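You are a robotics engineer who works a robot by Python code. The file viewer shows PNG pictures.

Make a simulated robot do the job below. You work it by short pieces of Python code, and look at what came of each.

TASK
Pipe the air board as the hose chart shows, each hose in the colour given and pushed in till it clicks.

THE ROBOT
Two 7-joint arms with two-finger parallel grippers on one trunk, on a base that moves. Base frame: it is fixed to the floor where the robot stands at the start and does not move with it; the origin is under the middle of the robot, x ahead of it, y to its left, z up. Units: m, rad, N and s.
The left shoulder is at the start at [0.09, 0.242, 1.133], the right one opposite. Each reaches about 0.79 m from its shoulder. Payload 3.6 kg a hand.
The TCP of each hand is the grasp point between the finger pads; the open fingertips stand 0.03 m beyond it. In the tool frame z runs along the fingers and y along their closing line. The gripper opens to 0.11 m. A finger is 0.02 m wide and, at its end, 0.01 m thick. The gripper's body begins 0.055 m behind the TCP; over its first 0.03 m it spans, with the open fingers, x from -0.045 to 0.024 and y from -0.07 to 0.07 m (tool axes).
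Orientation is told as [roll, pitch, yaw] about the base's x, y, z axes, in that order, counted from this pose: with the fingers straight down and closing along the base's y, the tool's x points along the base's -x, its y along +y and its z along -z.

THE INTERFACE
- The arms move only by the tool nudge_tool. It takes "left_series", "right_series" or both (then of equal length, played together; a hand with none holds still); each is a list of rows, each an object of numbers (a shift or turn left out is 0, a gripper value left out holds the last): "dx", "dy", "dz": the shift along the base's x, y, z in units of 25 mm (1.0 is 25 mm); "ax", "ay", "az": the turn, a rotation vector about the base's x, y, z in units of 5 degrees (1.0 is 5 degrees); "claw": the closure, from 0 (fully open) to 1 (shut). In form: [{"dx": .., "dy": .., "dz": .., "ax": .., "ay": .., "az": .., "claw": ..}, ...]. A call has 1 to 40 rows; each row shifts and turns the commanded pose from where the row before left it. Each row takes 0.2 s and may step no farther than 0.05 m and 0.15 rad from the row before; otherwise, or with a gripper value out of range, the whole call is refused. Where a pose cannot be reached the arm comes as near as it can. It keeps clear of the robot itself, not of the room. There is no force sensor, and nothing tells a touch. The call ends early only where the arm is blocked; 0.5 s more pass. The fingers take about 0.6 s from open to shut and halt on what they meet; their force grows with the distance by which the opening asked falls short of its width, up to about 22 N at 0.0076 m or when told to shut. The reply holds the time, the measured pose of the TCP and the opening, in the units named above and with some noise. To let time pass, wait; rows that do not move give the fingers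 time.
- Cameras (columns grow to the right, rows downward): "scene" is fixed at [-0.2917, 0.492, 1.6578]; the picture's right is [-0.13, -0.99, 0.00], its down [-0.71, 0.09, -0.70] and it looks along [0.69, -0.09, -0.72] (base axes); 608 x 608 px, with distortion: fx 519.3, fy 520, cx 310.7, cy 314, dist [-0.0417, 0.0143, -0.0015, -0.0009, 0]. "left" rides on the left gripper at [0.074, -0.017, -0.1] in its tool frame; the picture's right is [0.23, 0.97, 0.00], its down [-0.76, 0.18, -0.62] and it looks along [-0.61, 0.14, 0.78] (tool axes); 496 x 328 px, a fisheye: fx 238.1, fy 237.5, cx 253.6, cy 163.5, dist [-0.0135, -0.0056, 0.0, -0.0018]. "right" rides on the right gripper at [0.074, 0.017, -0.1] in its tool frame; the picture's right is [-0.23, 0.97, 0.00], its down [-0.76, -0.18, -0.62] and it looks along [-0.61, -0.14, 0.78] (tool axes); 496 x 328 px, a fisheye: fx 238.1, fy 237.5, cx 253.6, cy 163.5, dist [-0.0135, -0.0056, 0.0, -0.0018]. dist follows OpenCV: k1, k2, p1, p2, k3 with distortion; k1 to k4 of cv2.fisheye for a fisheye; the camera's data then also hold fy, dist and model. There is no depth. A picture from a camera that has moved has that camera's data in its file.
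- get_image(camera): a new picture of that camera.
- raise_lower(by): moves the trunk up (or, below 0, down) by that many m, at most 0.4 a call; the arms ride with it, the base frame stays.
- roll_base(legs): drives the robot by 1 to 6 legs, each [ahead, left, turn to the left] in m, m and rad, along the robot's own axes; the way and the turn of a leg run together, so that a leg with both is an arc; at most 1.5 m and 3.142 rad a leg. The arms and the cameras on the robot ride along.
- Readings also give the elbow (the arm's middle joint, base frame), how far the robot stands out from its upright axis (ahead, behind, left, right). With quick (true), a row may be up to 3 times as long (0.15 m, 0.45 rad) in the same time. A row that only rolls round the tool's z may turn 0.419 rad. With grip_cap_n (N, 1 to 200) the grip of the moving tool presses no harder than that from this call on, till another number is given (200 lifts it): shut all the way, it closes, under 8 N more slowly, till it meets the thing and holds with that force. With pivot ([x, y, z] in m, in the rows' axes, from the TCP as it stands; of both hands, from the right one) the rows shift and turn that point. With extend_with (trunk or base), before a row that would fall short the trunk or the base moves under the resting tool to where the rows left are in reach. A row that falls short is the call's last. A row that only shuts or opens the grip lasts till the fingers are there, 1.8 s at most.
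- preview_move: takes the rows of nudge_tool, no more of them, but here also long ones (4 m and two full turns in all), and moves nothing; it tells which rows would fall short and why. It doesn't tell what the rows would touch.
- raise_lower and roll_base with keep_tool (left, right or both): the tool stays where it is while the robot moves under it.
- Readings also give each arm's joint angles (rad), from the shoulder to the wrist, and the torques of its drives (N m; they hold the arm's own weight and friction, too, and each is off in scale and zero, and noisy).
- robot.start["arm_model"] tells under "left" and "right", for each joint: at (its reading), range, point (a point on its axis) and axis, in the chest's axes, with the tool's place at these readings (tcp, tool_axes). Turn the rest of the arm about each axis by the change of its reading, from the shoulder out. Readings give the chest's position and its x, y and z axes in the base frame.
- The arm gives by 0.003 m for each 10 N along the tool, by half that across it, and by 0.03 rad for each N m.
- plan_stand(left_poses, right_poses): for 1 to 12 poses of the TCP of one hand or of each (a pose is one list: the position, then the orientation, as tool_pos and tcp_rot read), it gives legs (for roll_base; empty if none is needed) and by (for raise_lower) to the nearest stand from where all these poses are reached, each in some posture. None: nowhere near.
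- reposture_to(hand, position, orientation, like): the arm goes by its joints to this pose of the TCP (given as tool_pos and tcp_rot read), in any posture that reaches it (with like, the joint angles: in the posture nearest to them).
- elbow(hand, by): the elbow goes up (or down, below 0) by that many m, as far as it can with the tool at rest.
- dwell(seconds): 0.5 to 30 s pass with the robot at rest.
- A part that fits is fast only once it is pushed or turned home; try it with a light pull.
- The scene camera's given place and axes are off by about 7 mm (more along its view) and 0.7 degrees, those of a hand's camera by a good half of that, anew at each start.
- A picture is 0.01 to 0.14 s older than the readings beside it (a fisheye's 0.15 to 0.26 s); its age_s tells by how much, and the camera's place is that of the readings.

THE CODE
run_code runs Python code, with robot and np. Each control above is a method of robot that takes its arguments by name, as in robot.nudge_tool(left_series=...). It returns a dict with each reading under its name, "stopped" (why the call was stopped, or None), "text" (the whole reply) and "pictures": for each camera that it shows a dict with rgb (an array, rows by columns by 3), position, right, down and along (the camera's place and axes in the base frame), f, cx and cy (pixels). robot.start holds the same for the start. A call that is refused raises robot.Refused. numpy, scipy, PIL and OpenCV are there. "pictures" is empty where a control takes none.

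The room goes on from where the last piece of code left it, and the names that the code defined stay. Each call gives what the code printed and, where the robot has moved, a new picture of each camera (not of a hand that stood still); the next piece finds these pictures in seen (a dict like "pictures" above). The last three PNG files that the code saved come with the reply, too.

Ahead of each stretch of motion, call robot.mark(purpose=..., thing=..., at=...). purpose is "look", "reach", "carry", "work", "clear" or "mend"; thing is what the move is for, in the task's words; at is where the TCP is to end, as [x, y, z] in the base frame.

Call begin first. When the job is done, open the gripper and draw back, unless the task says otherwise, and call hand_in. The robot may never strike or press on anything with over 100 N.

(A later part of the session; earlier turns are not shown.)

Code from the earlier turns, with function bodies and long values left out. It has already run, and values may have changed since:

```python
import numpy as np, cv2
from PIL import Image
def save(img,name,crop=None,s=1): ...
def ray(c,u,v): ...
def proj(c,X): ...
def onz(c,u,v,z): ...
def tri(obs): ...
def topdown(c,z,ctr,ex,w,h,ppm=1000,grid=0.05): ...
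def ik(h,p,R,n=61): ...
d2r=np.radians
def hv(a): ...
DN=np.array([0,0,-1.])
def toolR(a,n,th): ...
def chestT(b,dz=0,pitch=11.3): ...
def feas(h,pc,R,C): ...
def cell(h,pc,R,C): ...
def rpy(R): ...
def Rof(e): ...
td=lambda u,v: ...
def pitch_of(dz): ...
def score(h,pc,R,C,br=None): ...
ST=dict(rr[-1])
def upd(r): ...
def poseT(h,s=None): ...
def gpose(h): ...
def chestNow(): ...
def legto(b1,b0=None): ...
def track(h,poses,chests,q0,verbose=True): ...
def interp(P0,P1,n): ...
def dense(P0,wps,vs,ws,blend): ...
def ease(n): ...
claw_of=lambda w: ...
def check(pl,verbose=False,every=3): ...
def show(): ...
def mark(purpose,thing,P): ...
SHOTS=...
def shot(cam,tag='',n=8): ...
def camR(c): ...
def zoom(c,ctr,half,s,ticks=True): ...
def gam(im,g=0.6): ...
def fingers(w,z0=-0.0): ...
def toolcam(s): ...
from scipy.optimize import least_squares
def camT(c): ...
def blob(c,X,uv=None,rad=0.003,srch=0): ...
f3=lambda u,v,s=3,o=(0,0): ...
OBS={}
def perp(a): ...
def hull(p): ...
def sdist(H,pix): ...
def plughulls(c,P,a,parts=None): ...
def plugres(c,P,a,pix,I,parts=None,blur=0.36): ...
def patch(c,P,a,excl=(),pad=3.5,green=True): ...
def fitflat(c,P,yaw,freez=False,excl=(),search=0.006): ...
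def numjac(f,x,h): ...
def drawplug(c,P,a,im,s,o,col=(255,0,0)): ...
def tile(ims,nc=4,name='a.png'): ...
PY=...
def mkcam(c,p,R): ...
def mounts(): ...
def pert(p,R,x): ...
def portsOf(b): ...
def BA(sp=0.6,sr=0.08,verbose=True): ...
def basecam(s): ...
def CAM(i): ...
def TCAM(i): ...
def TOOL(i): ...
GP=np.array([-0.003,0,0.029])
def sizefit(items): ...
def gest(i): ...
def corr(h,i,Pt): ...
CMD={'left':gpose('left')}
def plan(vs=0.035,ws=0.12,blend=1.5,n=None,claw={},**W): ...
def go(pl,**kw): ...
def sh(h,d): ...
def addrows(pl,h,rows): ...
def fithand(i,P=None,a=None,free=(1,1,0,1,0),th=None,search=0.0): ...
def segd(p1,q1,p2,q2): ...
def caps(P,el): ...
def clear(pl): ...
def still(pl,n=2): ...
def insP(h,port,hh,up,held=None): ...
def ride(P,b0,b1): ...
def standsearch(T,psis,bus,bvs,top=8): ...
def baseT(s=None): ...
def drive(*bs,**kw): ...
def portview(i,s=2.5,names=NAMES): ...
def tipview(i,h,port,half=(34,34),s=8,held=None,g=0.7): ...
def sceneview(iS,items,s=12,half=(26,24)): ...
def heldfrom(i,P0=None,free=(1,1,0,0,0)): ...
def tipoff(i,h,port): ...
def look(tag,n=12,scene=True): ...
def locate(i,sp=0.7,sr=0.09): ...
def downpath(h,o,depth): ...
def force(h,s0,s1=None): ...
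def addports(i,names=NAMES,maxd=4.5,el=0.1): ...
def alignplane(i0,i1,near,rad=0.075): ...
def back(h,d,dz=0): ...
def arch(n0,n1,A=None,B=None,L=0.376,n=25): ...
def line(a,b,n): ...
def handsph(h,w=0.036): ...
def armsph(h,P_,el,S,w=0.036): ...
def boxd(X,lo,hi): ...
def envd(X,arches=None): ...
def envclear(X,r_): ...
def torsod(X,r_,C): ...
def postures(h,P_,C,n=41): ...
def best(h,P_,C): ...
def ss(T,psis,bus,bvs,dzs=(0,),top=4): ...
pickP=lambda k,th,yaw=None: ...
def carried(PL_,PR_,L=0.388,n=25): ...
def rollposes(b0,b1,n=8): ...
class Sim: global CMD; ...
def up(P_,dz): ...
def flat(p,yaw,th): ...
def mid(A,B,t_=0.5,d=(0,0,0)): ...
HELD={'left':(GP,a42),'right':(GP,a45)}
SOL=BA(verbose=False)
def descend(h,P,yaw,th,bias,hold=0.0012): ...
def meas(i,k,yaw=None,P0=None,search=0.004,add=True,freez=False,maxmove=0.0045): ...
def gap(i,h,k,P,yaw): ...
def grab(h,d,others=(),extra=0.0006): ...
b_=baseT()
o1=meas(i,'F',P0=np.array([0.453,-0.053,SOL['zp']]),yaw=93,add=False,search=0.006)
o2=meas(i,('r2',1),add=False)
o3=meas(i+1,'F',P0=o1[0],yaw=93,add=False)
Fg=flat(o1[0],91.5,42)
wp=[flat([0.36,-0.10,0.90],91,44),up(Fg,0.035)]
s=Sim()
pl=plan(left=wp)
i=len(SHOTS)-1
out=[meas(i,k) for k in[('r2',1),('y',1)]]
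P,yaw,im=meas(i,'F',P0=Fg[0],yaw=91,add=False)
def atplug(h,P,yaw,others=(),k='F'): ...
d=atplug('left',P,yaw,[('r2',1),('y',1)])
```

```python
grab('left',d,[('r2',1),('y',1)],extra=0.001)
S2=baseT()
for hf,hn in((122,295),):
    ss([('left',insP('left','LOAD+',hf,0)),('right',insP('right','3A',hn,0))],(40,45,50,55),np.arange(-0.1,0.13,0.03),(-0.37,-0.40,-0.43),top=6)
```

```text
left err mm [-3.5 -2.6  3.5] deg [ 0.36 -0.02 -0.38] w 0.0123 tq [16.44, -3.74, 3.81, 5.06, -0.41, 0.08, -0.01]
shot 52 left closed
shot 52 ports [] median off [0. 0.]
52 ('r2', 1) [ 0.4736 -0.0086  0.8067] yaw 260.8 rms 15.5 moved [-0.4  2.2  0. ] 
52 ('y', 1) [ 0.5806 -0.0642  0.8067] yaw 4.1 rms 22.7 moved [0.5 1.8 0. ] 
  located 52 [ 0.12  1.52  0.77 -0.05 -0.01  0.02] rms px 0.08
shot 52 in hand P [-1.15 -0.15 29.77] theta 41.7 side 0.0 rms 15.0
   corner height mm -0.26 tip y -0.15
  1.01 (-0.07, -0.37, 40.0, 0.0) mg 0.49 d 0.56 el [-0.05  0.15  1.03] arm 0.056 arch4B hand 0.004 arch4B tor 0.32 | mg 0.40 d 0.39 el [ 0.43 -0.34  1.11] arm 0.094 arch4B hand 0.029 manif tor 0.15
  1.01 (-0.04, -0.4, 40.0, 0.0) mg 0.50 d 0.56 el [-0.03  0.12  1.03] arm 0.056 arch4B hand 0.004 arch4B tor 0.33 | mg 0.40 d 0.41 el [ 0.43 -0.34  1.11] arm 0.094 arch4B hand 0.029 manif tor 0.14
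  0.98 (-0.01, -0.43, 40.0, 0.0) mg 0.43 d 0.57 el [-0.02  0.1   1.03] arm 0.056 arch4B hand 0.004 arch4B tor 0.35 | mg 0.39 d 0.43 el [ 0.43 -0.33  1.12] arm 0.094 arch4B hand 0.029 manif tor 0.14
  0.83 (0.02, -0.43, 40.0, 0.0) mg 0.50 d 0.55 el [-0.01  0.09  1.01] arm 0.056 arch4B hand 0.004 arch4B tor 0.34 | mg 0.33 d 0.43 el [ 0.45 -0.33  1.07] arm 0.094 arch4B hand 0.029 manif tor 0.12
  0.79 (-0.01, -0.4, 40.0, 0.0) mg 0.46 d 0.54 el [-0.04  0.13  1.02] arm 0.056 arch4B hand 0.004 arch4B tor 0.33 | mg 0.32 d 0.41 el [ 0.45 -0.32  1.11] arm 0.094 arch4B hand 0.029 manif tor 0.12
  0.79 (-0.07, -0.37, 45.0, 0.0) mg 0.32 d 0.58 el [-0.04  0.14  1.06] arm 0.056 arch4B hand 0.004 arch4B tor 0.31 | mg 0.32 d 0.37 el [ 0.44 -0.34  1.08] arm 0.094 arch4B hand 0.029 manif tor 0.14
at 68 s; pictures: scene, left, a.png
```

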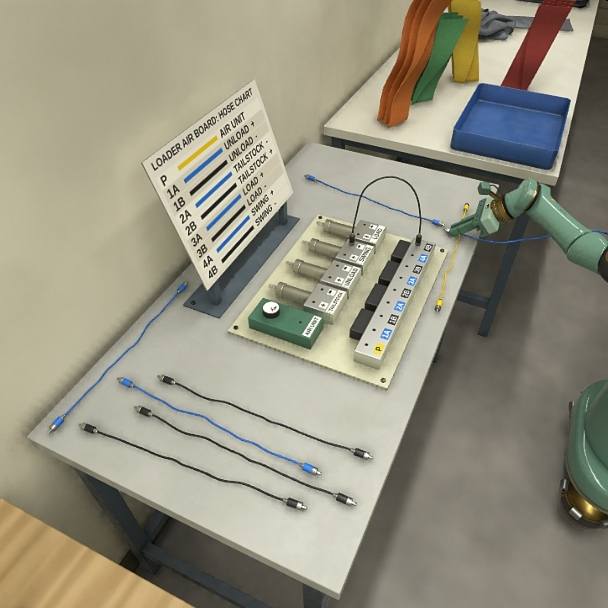

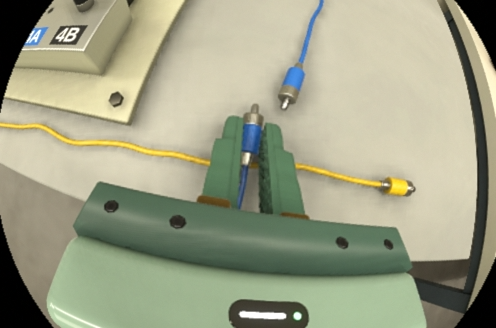

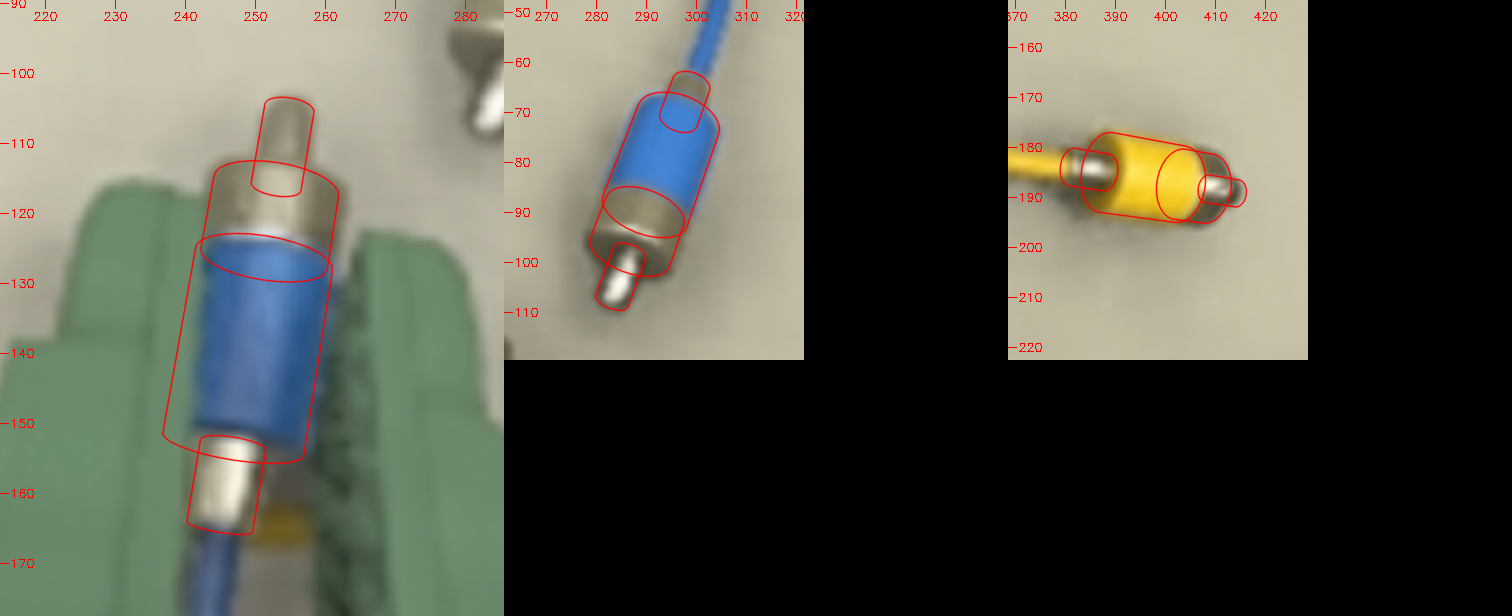

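```python
S3=np.array([-0.03,-0.41,41.]);HF,HN=122,295
def off(P_,d): return (P_[0]+np.array(d,float),P_[1])
IL=lambda u_:insP('left','LOAD+',HF,u_);IR=lambda u_:insP('right','3A',HN,u_)
CL_=ride(off(IL(0.09),[-0.10,0.04,0]),S3,S2);CR_=ride(off(IR(0.09),[-0.05,0.0,0]),S3,S2);print(CL_[0],CR_[0])
s=Sim();s.hose=True
wl=[off(CMD['left'],[0,-0.015,0.04]),CL_];wr=[off(CMD['right'],[0,0.01,0.01]),CR_]
s.arms(left=wl,right=wr)
s.roll(S3)
s.arms(left=[off(IL(0.09),[-0.03,0.04,0]),off(IL(0.075),[0.004,0.008,0]),IL(0.010)],right=[IR(0.09),IR(0.075),IR(0.010)])
pl=plan(left=wl,right=wr);check(pl)
print(np.round([np.linalg.norm(a_[0]-b_[0]) for a_,b_ in zip(pl[1]['left'],pl[1]['right'])],3))
```

```text
[ 0.1115 -0.2151  0.9579] [ 0.2153 -0.385   0.9552]
    left rows 20 bad [] mg 0.22 d 0.569 |J6| 1.30 q [ 1.24  0.74 -0.51  1.1   2.64 -2.5  -0.44] el [-0.01 -0.47  1.03]
    right rows 20 bad [] mg 0.38 d 0.398 |J6| 0.88 q [ 1.88  0.02 -1.75  1.89 -2.34  0.88 -2.5 ] el [ 0.65 -0.37  1.16]
arms | rtor 48 @6, L-R 52 @0, hose 13 table@0, slack 189 @0
roll | slack 190 @0
    left rows 7 bad [] mg 0.25 d 0.572 |J6| 2.22 q [ 1.22  0.45 -0.51  0.88  2.21 -2.22 -0.72] el [-0.01  0.09  1.01]
    right rows 7 bad [] mg 0.36 d 0.414 |J6| 0.75 q [ 1.69  0.12 -1.83  1.82 -2.43  0.76 -2.6 ] el [ 0.44 -0.34  1.1 ]
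arms | lhand 5 arch4B@6, larm 58 arch4B@6, rhand 39 manif@6, hose 3 arch4B@6, slack 188 @1
left rows 20 bad [] min margin 0.22 max d 0.569 end q [ 1.24  0.74 -0.51  1.1   2.64 -2.5  -0.44] elbow [-0.01 -0.47  1.03]
right rows 20 bad [] min margin 0.38 max d 0.398 end q [ 1.88  0.02 -1.75  1.89 -2.34  0.88 -2.5 ] elbow [ 0.65 -0.37  1.16]
preview: every row is in reach
[0.388 0.37  0.356 0.344 0.333 0.322 0.311 0.3   0.289 0.279 0.269 0.259 0.249 0.24  0.231 0.223 0.215 0.207 0.202 0.199]
at 68 s; pictures: scene
```

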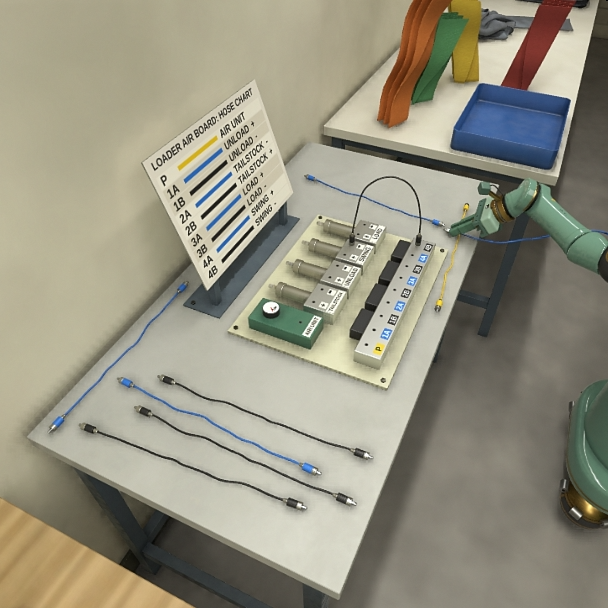

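```python
mark('carry','blue hose 3A to LOAD +',IL(0))
go(pl);show()
s=Sim();s.hose=True;s.roll(S3)
S_=shot('scene');save(S_['rgb'],'a.png',(400,130,608,330),5)
```

```text
left err mm [-1.4 -1.2  3.9] deg [0.43 0.32 0.44] w 0.0 tq [15.75, 4.01, 5.12, 3.44, 0.65, 0.41, 0.0]
right err mm [-0.6 -0.3 -0.1] deg [ 0.56  0.4  -0.26] w 0.0126 tq [14.04, 0.55, 7.6, 0.77, -0.43, -0.46, 0.09]
left G [ 0.1101 -0.2164  0.9617] z [ 0.656 -0.081 -0.75 ] x [-0.743  0.102 -0.661] w 0.0 q [ 1.24  0.76 -0.52  1.13  2.64 -2.48 -0.43] el [-0.02 -0.47  1.03]
right G [ 0.2147 -0.3853  0.955 ] z [-0.691  0.193 -0.697] x [ 0.674 -0.177 -0.717] w 0.0126 q [ 1.87  0.02 -1.74  1.91 -2.38  0.9  -2.48] el [ 0.65 -0.37  1.16]
base [ 0.4322 -0.7699 91.0486] chest [ 0.432 -0.703  1.136] t 72.5
roll | slack 190 @0
shot 53 scene
at 73 s; pictures: scene, right, left, a.png
```

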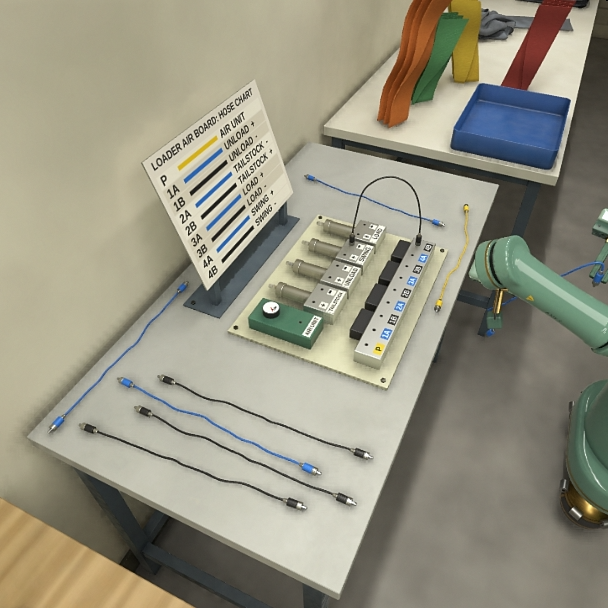

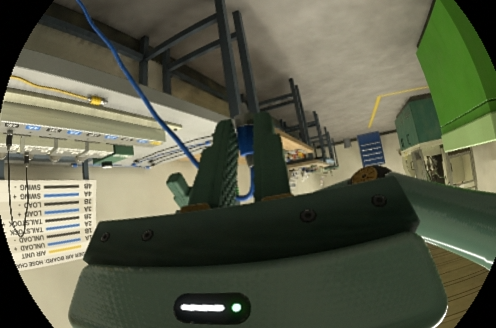

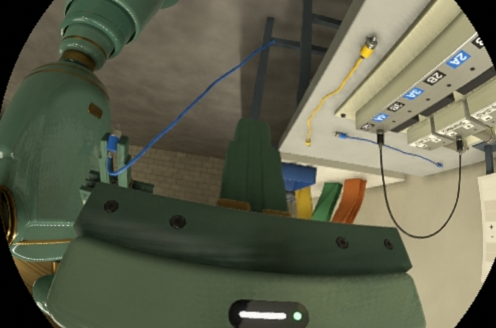

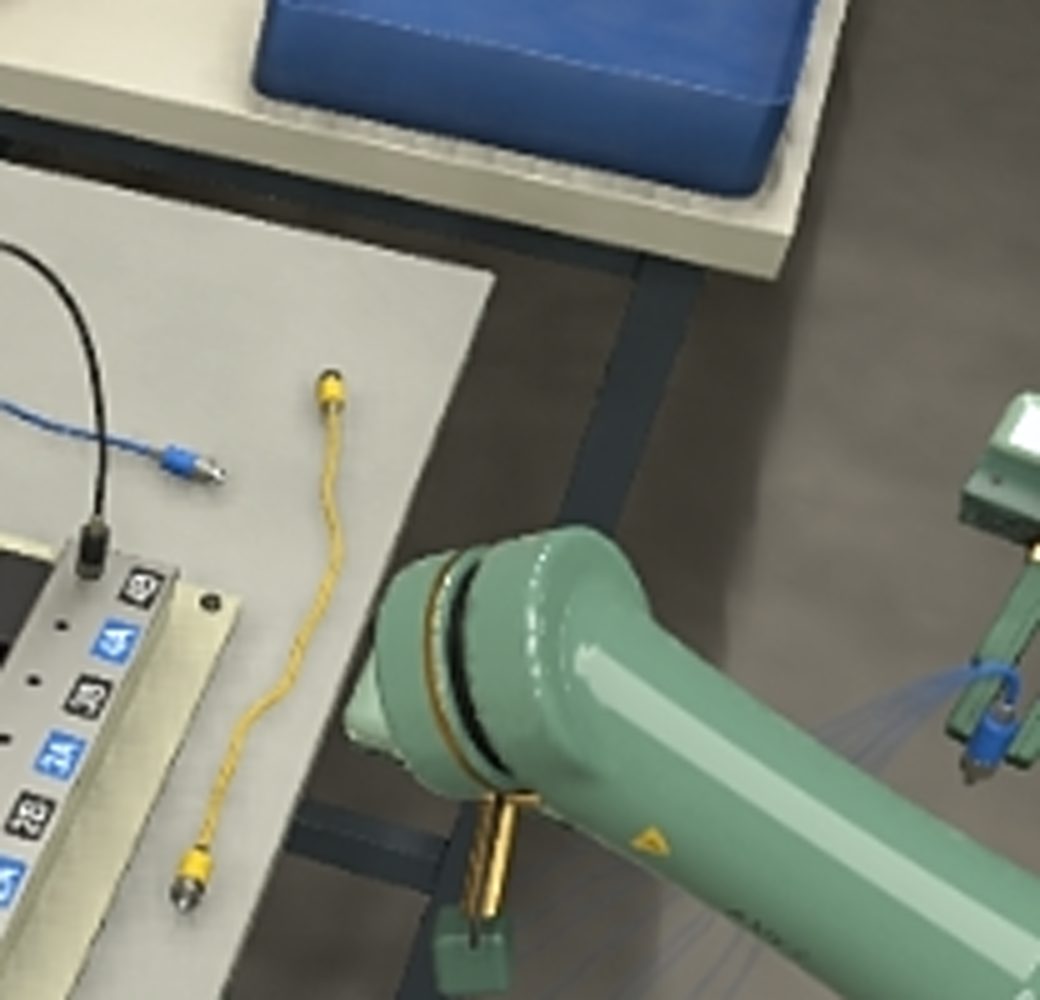

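```python
ims=[]
for k in range(6):
    r=upd(robot.dwell(seconds=1.3));c=robot.get_image(camera='left')['pictures']['left'];ims.append(c['rgb'])
print(ST['t'],ST['right_grip_width']);tile(ims,3)
```

```text
85.0 0.0126
at 85 s; pictures: scene, a.png
```

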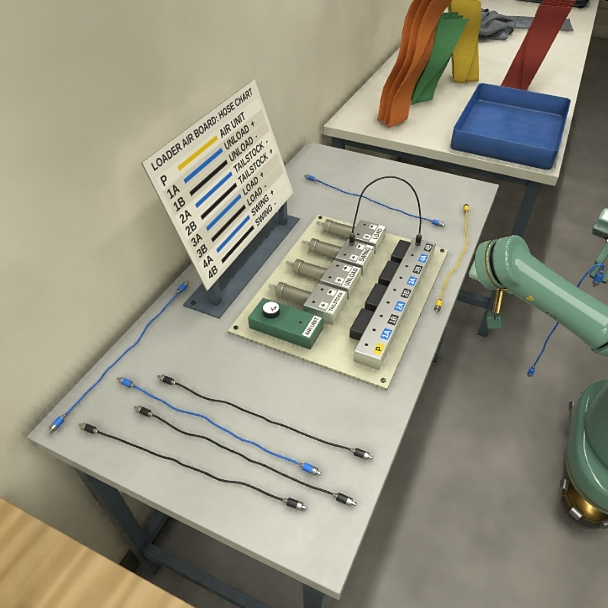

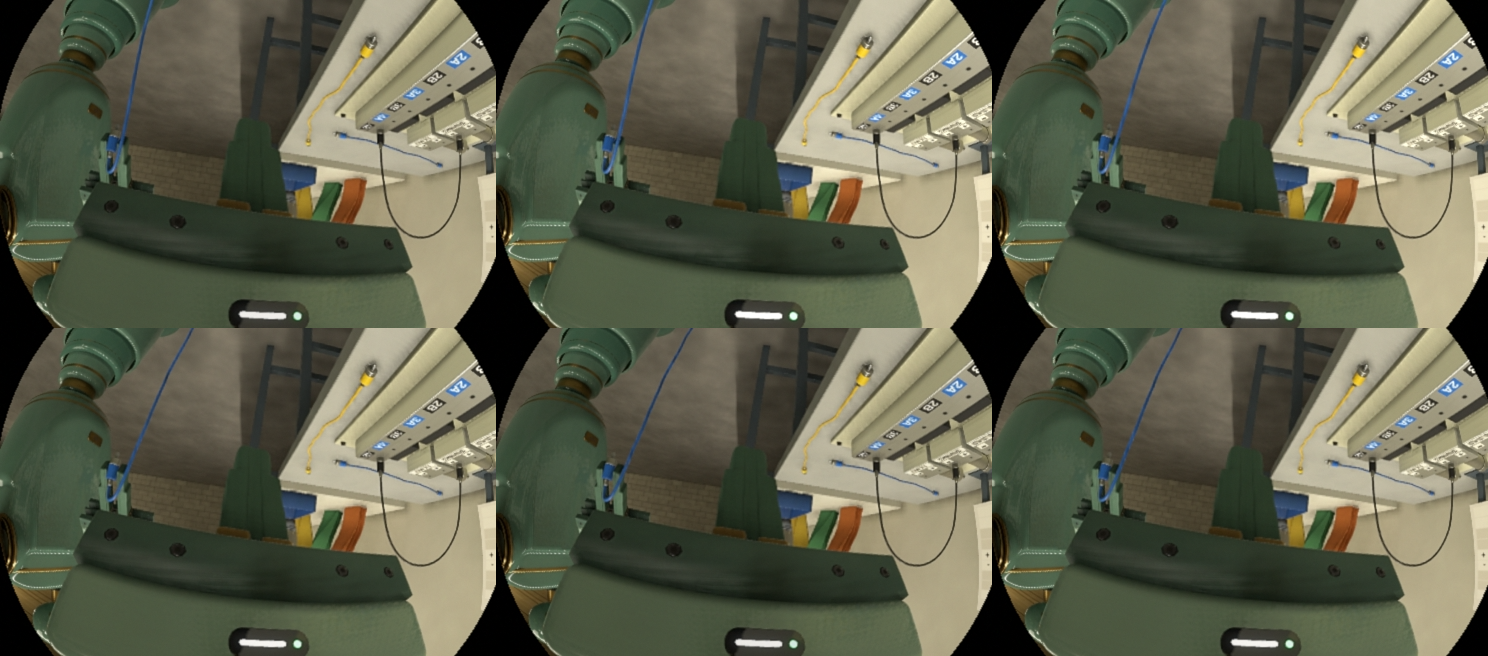

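```python
def bluetip(c,box):
    g=c['rgb'][box[1]:box[3],box[0]:box[2]].astype(float);m=((g[...,2]-g[...,0])>40).astype(np.float32)
    e=cv2.blur(m,(5,5));y,x=np.unravel_index(np.argmax(e),e.shape);w=m[max(y-7,0):y+8,max(x-7,0):x+8]*(e[max(y-7,0):y+8,max(x-7,0):x+8]>0.55)
    yy,xx=np.mgrid[max(y-7,0):max(y-7,0)+w.shape[0],max(x-7,0):max(x-7,0)+w.shape[1]]
    return np.array([(xx*w).sum(),(yy*w).sum()])/max(w.sum(),1e-6)+box[:2]
def swing(n=8,box=(490,345,575,420)):
    out=[]
    for k in range(n):
        upd(robot.dwell(seconds=0.5));out.append(np.r_[ST['t'],bluetip(robot.get_image(camera='scene')['pictures']['scene'],np.array(box))])
    out=np.array(out);print(out.round(1).tolist(),'range',np.ptp(out[:,1:],axis=0).round(1));return out
swing();upd(robot.dwell(seconds=12));swing()
```

```text
[[87.2, 531.0, 375.1], [87.7, 530.9, 375.3], [88.2, 530.9, 375.3], [88.7, 530.9, 375.3], [89.2, 530.9, 375.3], [89.7, 530.9, 375.3], [90.2, 530.9, 375.3], [90.8, 530.9, 375.3]] range [0.1 0.2]
[[103.3, 530.9, 375.3], [103.8, 530.9, 375.3], [104.3, 530.9, 375.3], [104.8, 530.9, 375.3], [105.3, 530.9, 375.3], [105.8, 530.9, 375.3], [106.3, 530.9, 375.3], [106.8, 530.9, 375.3]] range [0. 0.]
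at 107 s; pictures: scene
```

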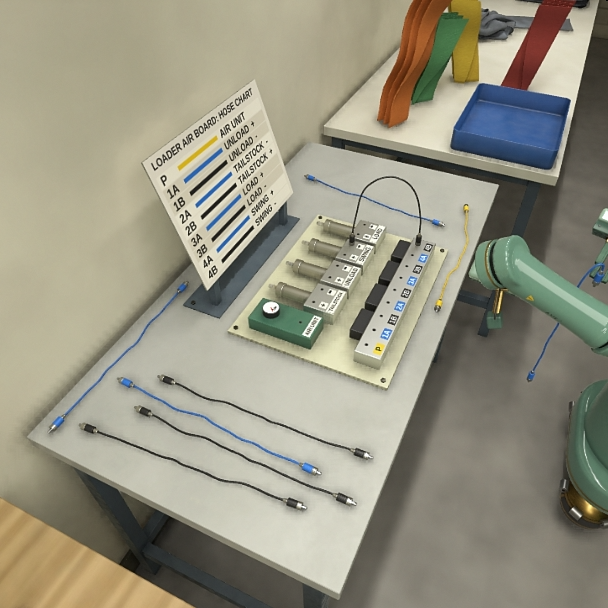

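```python
iL,iR,iS=look('dangling')
for i in(iL,iR): addports(i);locate(i)
c=CAM(iS);o,d_=ray(c,530.9,375.3)
for z in(0.58,0.6,0.62,0.64,0.66,0.68): print(z,o+d_*(z-o[2])/d_[2])
print(gest(iR)[0])
P,a=HELD['right'];ct=TCAM(iR);im,o=zoom(ct,proj(ct,P)[0],(36,44),7);im=gam(im,.6);drawplug(ct,P,a,im,7,o)
im2,_=zoom(c,(560,320),(48,72),5)
im3,_=zoom(CAM(iL),(140,100),(70,100),4)
tile([im,im2,gam(im3)],3);save(gam(SHOTS[iR]['c']['rgb']),'b.png',None,2.5)
```

```text
shot 54 left dangling
shot 55 right dangling
shot 56 scene dangling
shot 54 ports ['2A', '2B', '3A', '3B', '4A', 'SW+'] median off [0.44 0.4 ]
  located 54 [-0.45 -0.36  0.57  0.02  0.03 -0.04] rms px 0.07
shot 55 ports ['P'] median off [-0.34  0.02]
  located 55 [ 0.25 -0.01  0.11  0.    0.05  0.  ] rms px 0.02
0.58 [ 0.25   -0.3606  0.58  ]
0.6 [ 0.2318 -0.3574  0.6   ]
0.62 [ 0.2136 -0.3541  0.62  ]
0.64 [ 0.1953 -0.3509  0.64  ]
0.66 [ 0.1771 -0.3476  0.66  ]
0.68 [ 0.1589 -0.3443  0.68  ]
[ 0.2144 -0.3864  0.9551]
at 107 s; pictures: a.png, b.png
```

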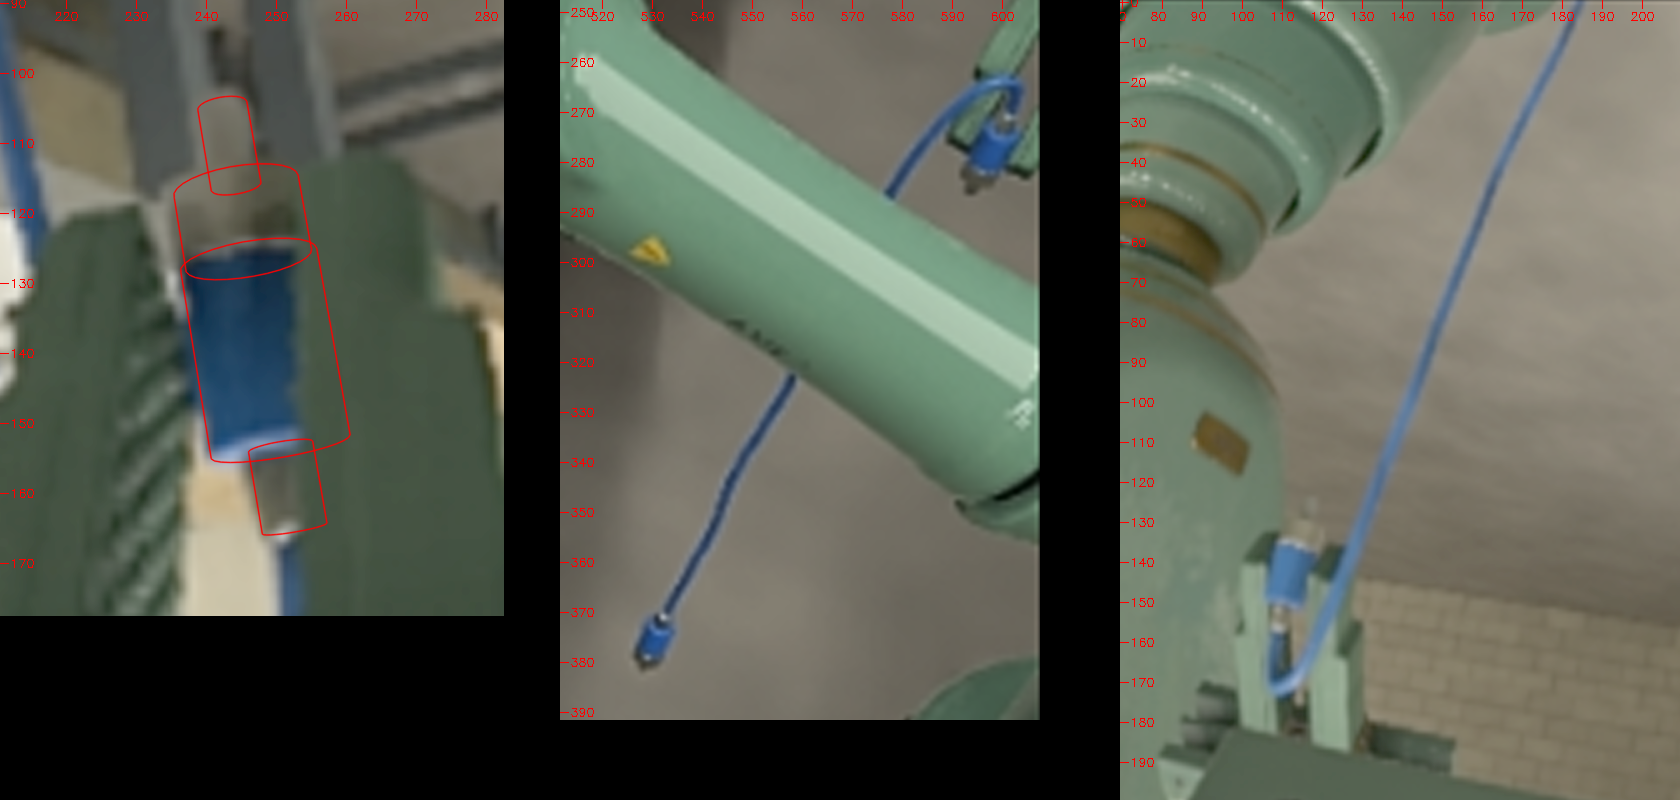

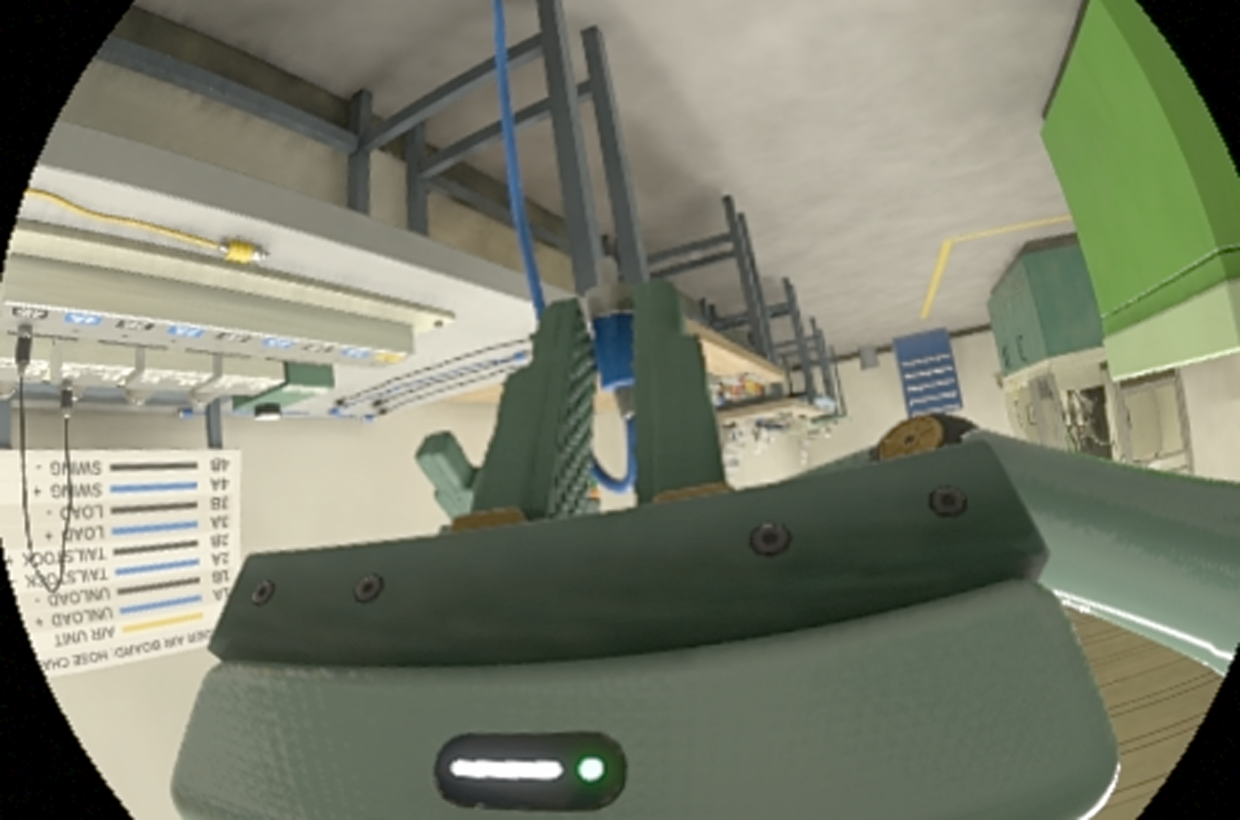

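```python
print('green corner on floor',[np.round(onz(CAM(55),*f3(u,v,2.5),0.0),2) for u,v in[(1043,125),(1088,5)]])
F0=np.array([0.177,-0.347,0.66]);C=chestNow()
for hh in range(120,221,10):
    x=best('left',(F0+hv(hh)*0.05,toolR(DN,hv(hh),42)),C);print(hh,None if x is None else (np.round(x['q'],2),round(x['mg'],2),np.round(x['el'],2),x['arm'],x['hand'],round(x['tor'],2)))
V1=(F0+hv(140)*0.07+[0,0,0.02],toolR(DN,hv(140),42))
s=Sim();s.arms(left=[off(mid(CMD['left'],V1,0.5),[-0.03,-0.035,0]),V1])
V2=(F0+hv(185)*0.03+[0,0,0.0],toolR(DN,hv(185),42));s.arms(left=[V2])
```

```text
green corner on floor [array([-1.79, -1.4 , -0.  ]), array([-1. , -1.4,  0. ])]
120 None
130 (array([ 1.23,  0.4 , -1.66,  0.38,  2.73, -1.97, -1.96]), np.float64(0.03), array([ 0.09, -0.44,  0.98]), (0.015728224914831675, 'table'), (0.15952979907669868, 'manif'), 0.32)
140 (array([ 1.17,  0.59, -1.54,  0.66,  2.64, -1.81, -1.82]), np.float64(0.2), array([ 0.04, -0.46,  0.98]), (0.039446134971576736, 'table'), (0.17054306450060347, 'manif'), 0.33)
150 (array([ 0.99,  0.7 , -1.15,  0.85,  2.41, -1.79, -1.63]), np.float64(0.39), array([ 0.01, -0.5 ,  0.96]), (0.06731137962568454, 'table'), (0.18535429960265093, 'manif'), 0.33)
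160 (array([ 0.86,  0.8 , -1.02,  1.02,  2.35, -1.65, -1.52]), np.float64(0.51), array([-0.02, -0.54,  0.96]), (0.09836376642438602, 'table'), (0.2035615195443028, 'manif'), 0.32)
170 (array([ 0.78,  0.9 , -1.02,  1.18,  2.34, -1.43, -1.47]), np.float64(0.52), array([-0.04, -0.56,  0.96]), (0.13158819351267448, 'table'), (0.22442601515247712, 'manif'), 0.32)
180 (array([ 0.77,  1.02, -1.15,  1.33,  2.38, -1.15, -1.47]), np.float64(0.49), array([-0.06, -0.58,  0.98]), (0.16593086969406848, 'table'), (0.24568332616319383, 'manif'), 0.32)
190 (array([ 0.69,  1.11, -1.15,  1.47,  2.33, -0.91, -1.41]), np.float64(0.53), array([-0.08, -0.61,  0.99]), (0.20032044631424184, 'table'), (0.2684314271012732, 'manif'), 0.31)
200 (array([ 0.8 ,  1.2 , -1.41,  1.6 ,  2.37, -0.59, -1.44]), np.float64(0.49), array([-0.09, -0.61,  1.02]), (0.23010736513257693, 'table'), (0.2895485387182678, 'manif'), 0.31)
210 (array([ 0.63,  1.24, -1.28,  1.72,  2.13, -0.38, -1.22]), np.float64(0.73), array([-0.1 , -0.63,  1.02]), (0.2546377739278482, 'table'), (0.3103288293742674, 'manif'), 0.3)
220 (array([ 0.16,  1.18, -0.77,  1.83,  1.52, -0.38, -0.63]), np.float64(0.68), array([-0.09, -0.68,  0.99]), (0.2768091982489309, 'table'), (0.3307310740257547, 'manif'), 0.27)
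    left rows 11 bad [] mg 0.22 d 0.591 |J6| 2.33 q [ 0.97  0.44 -0.51  0.59  2.03 -2.33 -1.55] el [ 0.06 -0.47  0.94]
arms | larm 34 table@10
    left rows 9 bad [] mg 0.56 d 0.587 |J6| 1.61 q [ 0.28  0.68 -0.21  1.44  1.91 -1.61 -1.08] el [-0.   -0.64  0.89]
arms | larm 40 table@0
at 107 s; pictures: none, as the robot has not moved
```

```python
V1=(F0+hv(150)*0.06+[0,0,0.015],toolR(DN,hv(150),42))
wl=[off(mid(CMD['left'],V1,0.5),[-0.03,-0.025,0]),V1]
s=Sim();s.arms(left=wl)
pl=plan(left=wl,claw={'left':claw_of(0.045)});check(pl)
mark('mend','blue hose, slipped plug',(F0,toolR(DN,hv(185),42)))
go(still(pl));show()
shot('left','air1',12);iA=len(SHOTS)-1;shot('scene','air1',12)
addports(iA);locate(iA)
save(gam(SHOTS[iA]['c']['rgb'],.8),'a.png',None,3);print(proj(CAM(iA),F0))
```

```text
left rows 11 bad [] mg 0.23 d 0.569 |J6| 2.39 q [ 0.75  0.46 -0.21  0.87  1.98 -2.39 -1.31] el [ 0.05 -0.52  0.91]
arms | 
left rows 11 bad [] min margin 0.23 max d 0.569 end q [ 0.75  0.46 -0.21  0.87  1.98 -2.39 -1.31] elbow [ 0.05 -0.52  0.91]
preview: every row is in reach
left err mm [-4.2 -0.9  2.4] deg [ 0.51 -0.23  0.25] w 0.0452 tq [12.25, 6.26, 3.21, 5.04, 0.53, 0.25, 0.05]
left G [ 0.1208 -0.3179  0.6774] z [ 0.584 -0.325 -0.744] x [-0.643  0.375 -0.668] w 0.0452 q [ 0.74  0.49 -0.24  0.91  2.03 -2.38 -1.3 ] el [ 0.05 -0.52  0.91]
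right G [ 0.215  -0.3857  0.9555] z [-0.691  0.193 -0.697] x [ 0.674 -0.177 -0.717] w 0.0126 q [ 1.86  0.02 -1.73  1.91 -2.38  0.91 -2.49] el [ 0.65 -0.37  1.16]
base [ 0.4322 -0.7699 91.0486] chest [ 0.432 -0.703  1.136] t 109.5
shot 57 left air1
shot 58 scene air1
shot 57 ports [] median off [0. 0.]
[[244.7871 137.2778]]
at 110 s; pictures: scene, left, a.png
```

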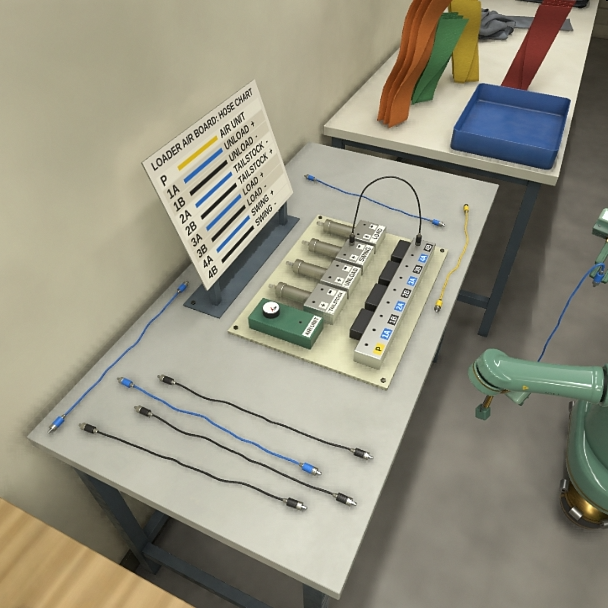

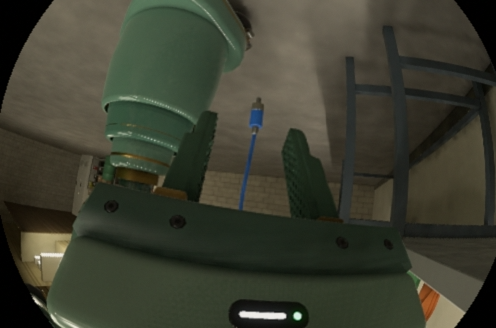

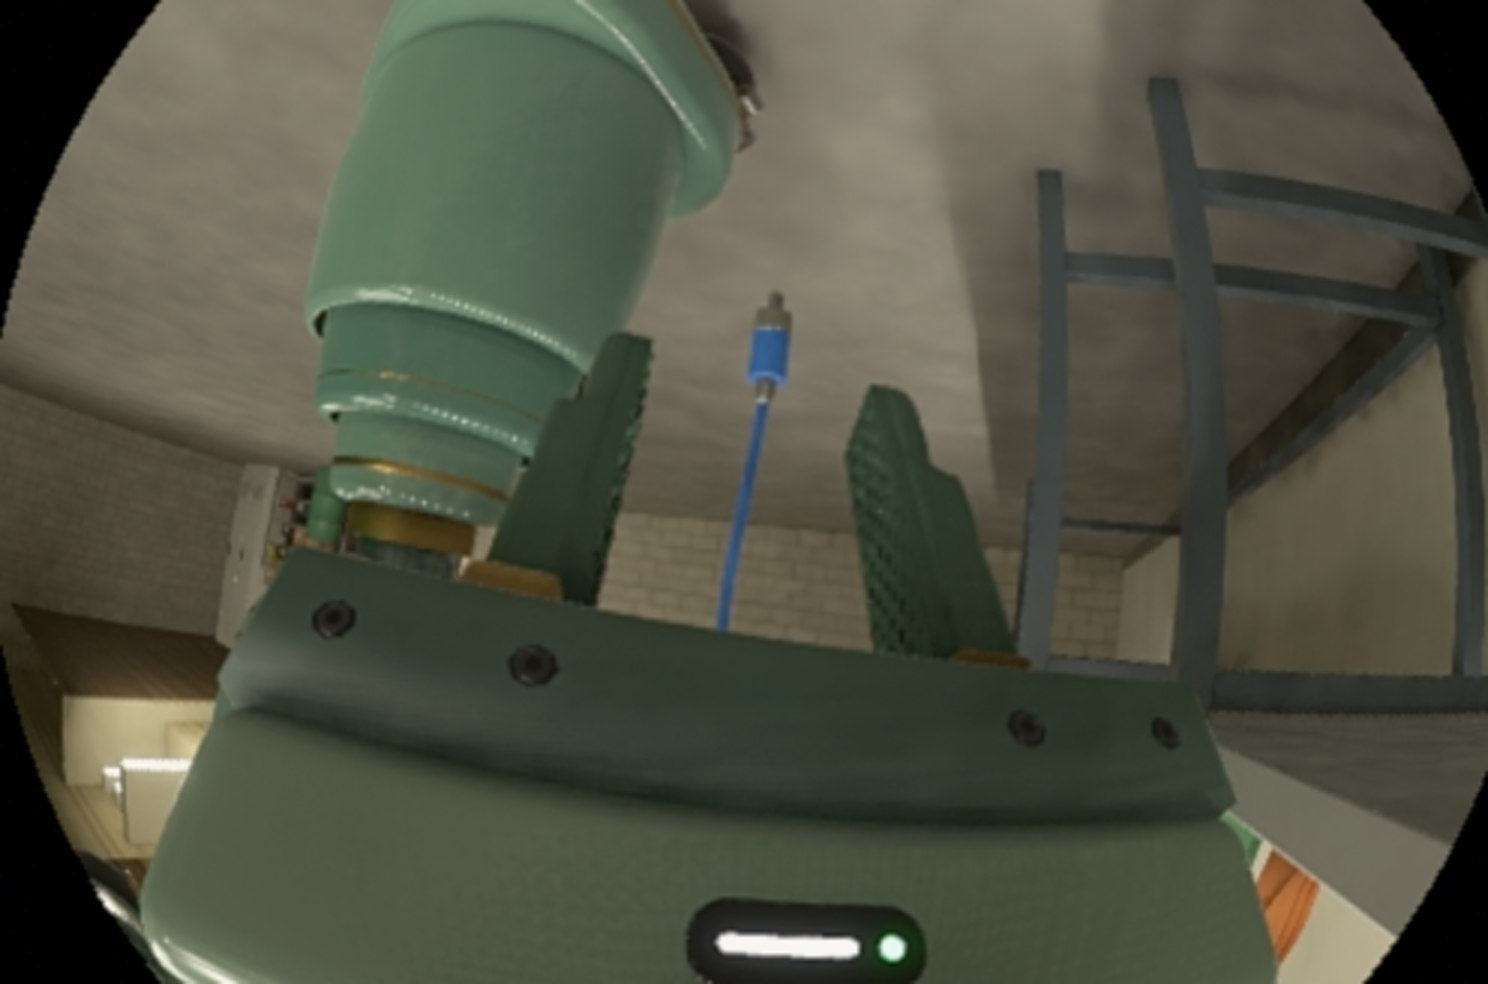

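```python
def fit3d(idx,P,a,wts=None,shift=0.0):
    cs=[CAM(i) for i in idx];wts=wts or [1]*len(idx)
    for it in range(3):
        e1,e2=perp(a);pt=[patch(c,P,a,green=SHOTS[i]['cam']!='scene') for c,i in zip(cs,idx)]
        def f(x):
            aa=a+e1*d2r(x[3])+e2*d2r(x[4]);return P+x[:3]*1e-3,aa/np.linalg.norm(aa)
        g=lambda x:np.concatenate([w*plugres(c,*f(x),*p_,blur=0.6 if it==0 else 0.36) for c,p_,w in zip(cs,pt,wts)])
        o=least_squares(g,np.zeros(5),jac=lambda x:numjac(g,x,[.1,.1,.1,.3,.3]),loss='soft_l1',f_scale=12,max_nfev=15);P,a=f(o.x)
    ims=[]
    for c in cs:
        im,o_=zoom(c,proj(c,P)[0],(30,40),7);im=gam(im,.8);drawplug(c,P,a,im,7,o_);ims.append(im)
    print('fit',P,'axis lean deg',np.round(np.degrees(a[:2]),1),'rms %.1f'%np.sqrt(np.mean(o.fun**2)));return P,a,ims
P0,r_=tri([(CAM(iA),*f3(771,345)),(CAM(56),530.7,376.0)]);print(P0,r_)
Fa,aa,ims=fit3d([iA,56],P0,DN);tile(ims)
V2=(Fa+hv(190)*0.03+[0,0,0.002],toolR(DN,hv(190),42))
s=Sim();s.arms(left=[V2])
```

```text
[ 0.2095 -0.3529  0.6224] [np.float64(0.0008375628262435749), np.float64(0.0008375628262433983)]
fit [ 0.2106 -0.3529  0.6228] axis lean deg [-3.9 -0.1] rms 9.0
    left rows 8 bad [] mg 0.52 d 0.564 |J6| 1.74 q [ 0.18  0.38  0.04  1.46  1.65 -1.74 -1.05] el [ 0.07 -0.67  0.84]
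arms |
at 110 s; pictures: a.png
```

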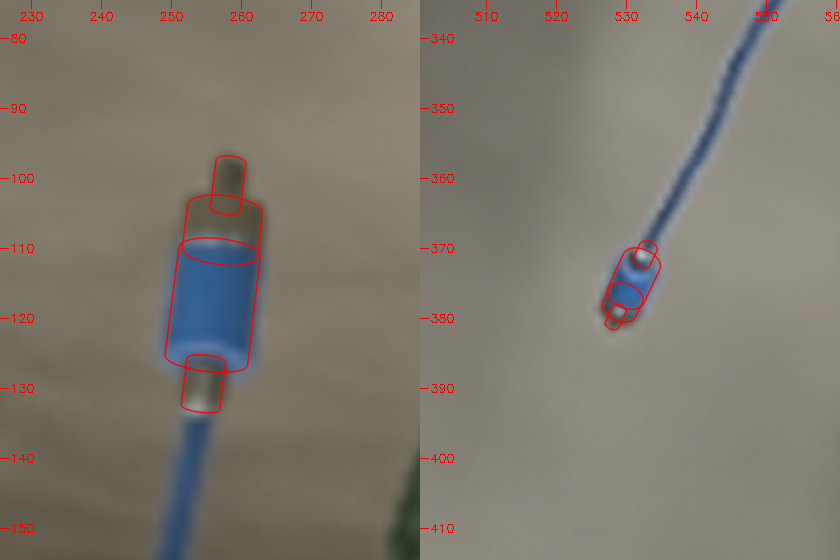

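```python
V2=(Fa+hv(190)*0.03+[0.003,0.001,-0.001],toolR(DN,hv(190),42))
pl=plan(left=[V2]);check(pl);go(still(pl));show()
shot('left','air2',12);iB=len(SHOTS)-1;locate(iB)
Fb,ab,ims=fit3d([iA,iB,56],Fa,aa);tile(ims)
Fb2,ab2,_=fit3d([iA,iB],Fb,ab)
print('est-cmd',(gest(iB)[0]-CMD['left'][0])*1e3)
```

```text
left rows 8 bad [] min margin 0.52 max d 0.564 end q [ 0.19  0.36  0.04  1.45  1.64 -1.73 -1.06] elbow [ 0.08 -0.66  0.84]
preview: every row is in reach
left err mm [-1.9 -3.   4. ] deg [0.1  0.19 0.31] w 0.0452 tq [6.17, 5.5, 3.02, 5.8, 0.82, 0.26, 0.02]
left G [ 0.1822 -0.3601  0.6258] z [ 0.656  0.121 -0.745] x [-0.733 -0.132 -0.667] w 0.0452 q [ 0.17  0.38  0.04  1.48  1.64 -1.73 -1.04] el [ 0.07 -0.67  0.84]
right G [ 0.2151 -0.3856  0.9555] z [-0.691  0.194 -0.697] x [ 0.674 -0.178 -0.717] w 0.0126 q [ 1.86  0.02 -1.73  1.91 -2.38  0.91 -2.49] el [ 0.65 -0.37  1.16]
base [ 0.4322 -0.7699 91.0486] chest [ 0.432 -0.703  1.137] t 111.6
shot 59 left air2
fit [ 0.2062 -0.3512  0.6258] axis lean deg [-0.8 -1.3] rms 11.0
fit [ 0.2063 -0.3511  0.6258] axis lean deg [-1.  -1.4] rms 10.8
est-cmd [-1.721  -3.4461  3.9432]
at 112 s; pictures: scene, left, a.png
```

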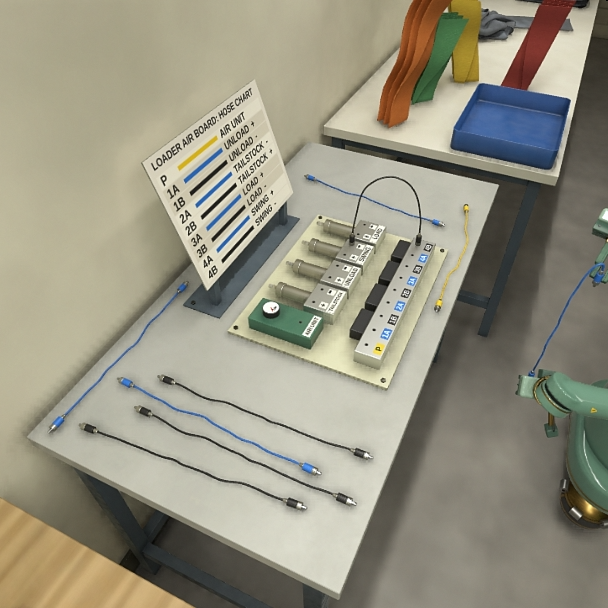

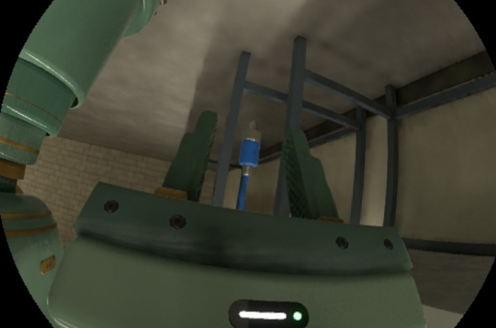

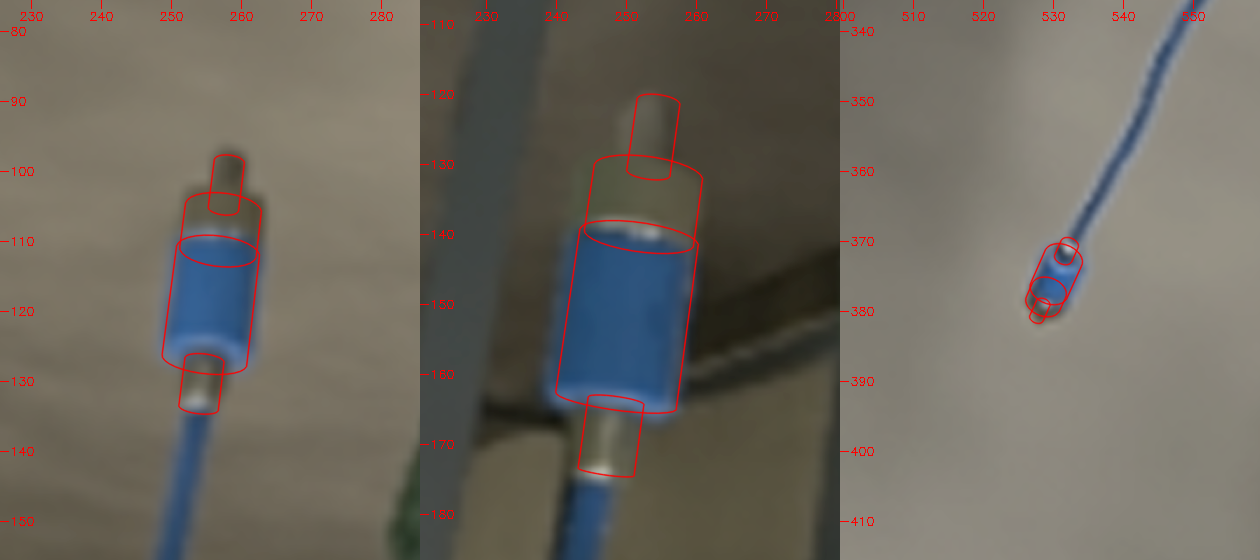

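```python
def fitview(i,P,a):
    c=CAM(i)
    for it in range(3):
        v=(P-c['position'])/np.linalg.norm(P-c['position']);y=np.cross(v,a);y/=np.linalg.norm(y);u_=np.cross(y,v);pt=patch(c,P,a)
        def f(x):
            aa=a+y*d2r(x[2]);return P+(y*x[0]+u_*x[1])*1e-3,aa/np.linalg.norm(aa)
        g=lambda x:plugres(c,*f(x),*pt,blur=0.7 if it==0 else 0.4)
        o=least_squares(g,np.zeros(3),jac=lambda x:numjac(g,x,[.1,.1,.3]),loss='soft_l1',f_scale=12,max_nfev=20);P,a=f(o.x)
    im,o_=zoom(c,proj(c,P)[0],(30,40),7);im=gam(im,.8);drawplug(c,P,a,im,7,o_)
    v=(P-c['position']);n=np.cross(v,a);return (c,*proj(c,P)[0]),n/np.linalg.norm(n),im
def multi(idx,P,a):
    o=[fitview(i,P,a) for i in idx];X,res=tri([x[0] for x in o]);N=np.array([x[1] for x in o]);A_=np.linalg.svd(N)[2][-1];A_*=np.sign(A_@a)
    print('tri',X,np.round(np.array(res)*1e3,2),'lean',np.round(np.degrees(A_[:2]),1));return X,A_,[x[2] for x in o]
Fb,ab,ims=multi([iA,iB],Fb,ab);Fb,ab,ims=multi([iA,iB],Fb,ab);tile(ims)
print(tri([fitview(i,Fb,ab)[0] for i in(iA,iB,56)]))
```

```text
tri [ 0.2062 -0.3511  0.626 ] [1.04 1.04] lean [-1.  -1.2]
tri [ 0.2062 -0.3512  0.626 ] [1.04 1.04] lean [-0.9 -1.2]
(array([ 0.2053, -0.3515,  0.6262]), [np.float64(0.001189377678500816), np.float64(0.0010816972836370006), np.float64(0.0007066191017296805)])
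at 112 s; pictures: a.png
```

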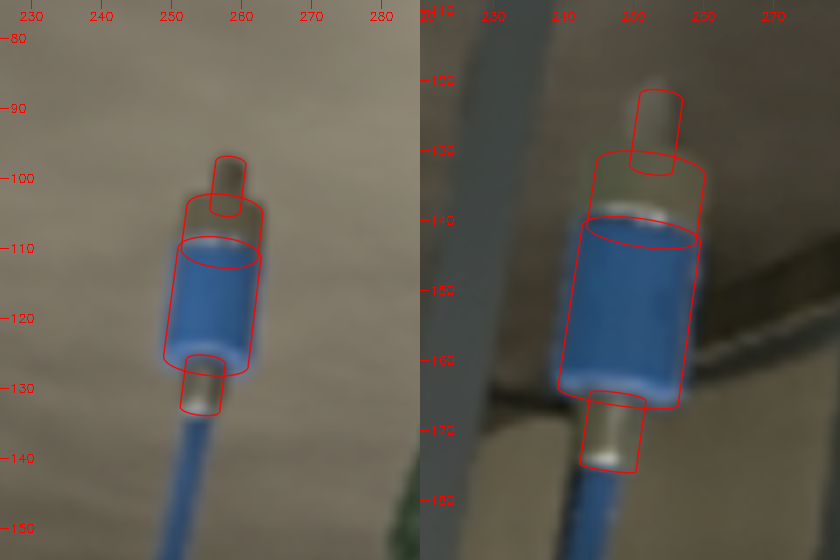

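```python
PT=np.array([-0.0012,0,0.0262]);Rg=toolR(DN,hv(190),42)
tg=(Fb-Rg@(PT-GP)-(gest(iB)[0]-CMD['left'][0]),Rg)
pl=plan(left=[tg],n=4,claw={'left':claw_of(0.03)});go(still(pl))
shot('left','air3',12);iC=len(SHOTS)-1;locate(iC)
Fc,ac,ims=multi([iA,iB,iC],Fb,ab);p,R=TOOL(iC);print('in tool',R.T@(Fc-p)*1e3,R.T@ac)
P,a,im=fithand(iC,R.T@(Fc-p),None,(1,1,0,1,0),th=42);fithand(iC,P,a,(1,1,1,1,0));tile(ims+[im])
```

```text
left err mm [-1.  -2.7  4.5] deg [0.1  0.19 0.31] w 0.0303 tq [6.47, 4.67, 2.56, 6.03, 0.72, 0.27, 0.05]
shot 60 left air3
tri [ 0.2067 -0.3514  0.6268] [1.99 0.12 1.9 ] lean [-1.6 -0.9]
in tool [-2.0232 -0.8999 27.0369] [ 0.6887 -0.0133  0.7249]
shot 60 in hand P [-3.33 -1.52 25.59] theta 42.0 side -0.3 rms 9.3
shot 60 in hand P [-1.99 -1.76 23.63] theta 42.0 side -0.3 rms 9.3
at 113 s; pictures: scene, left
```

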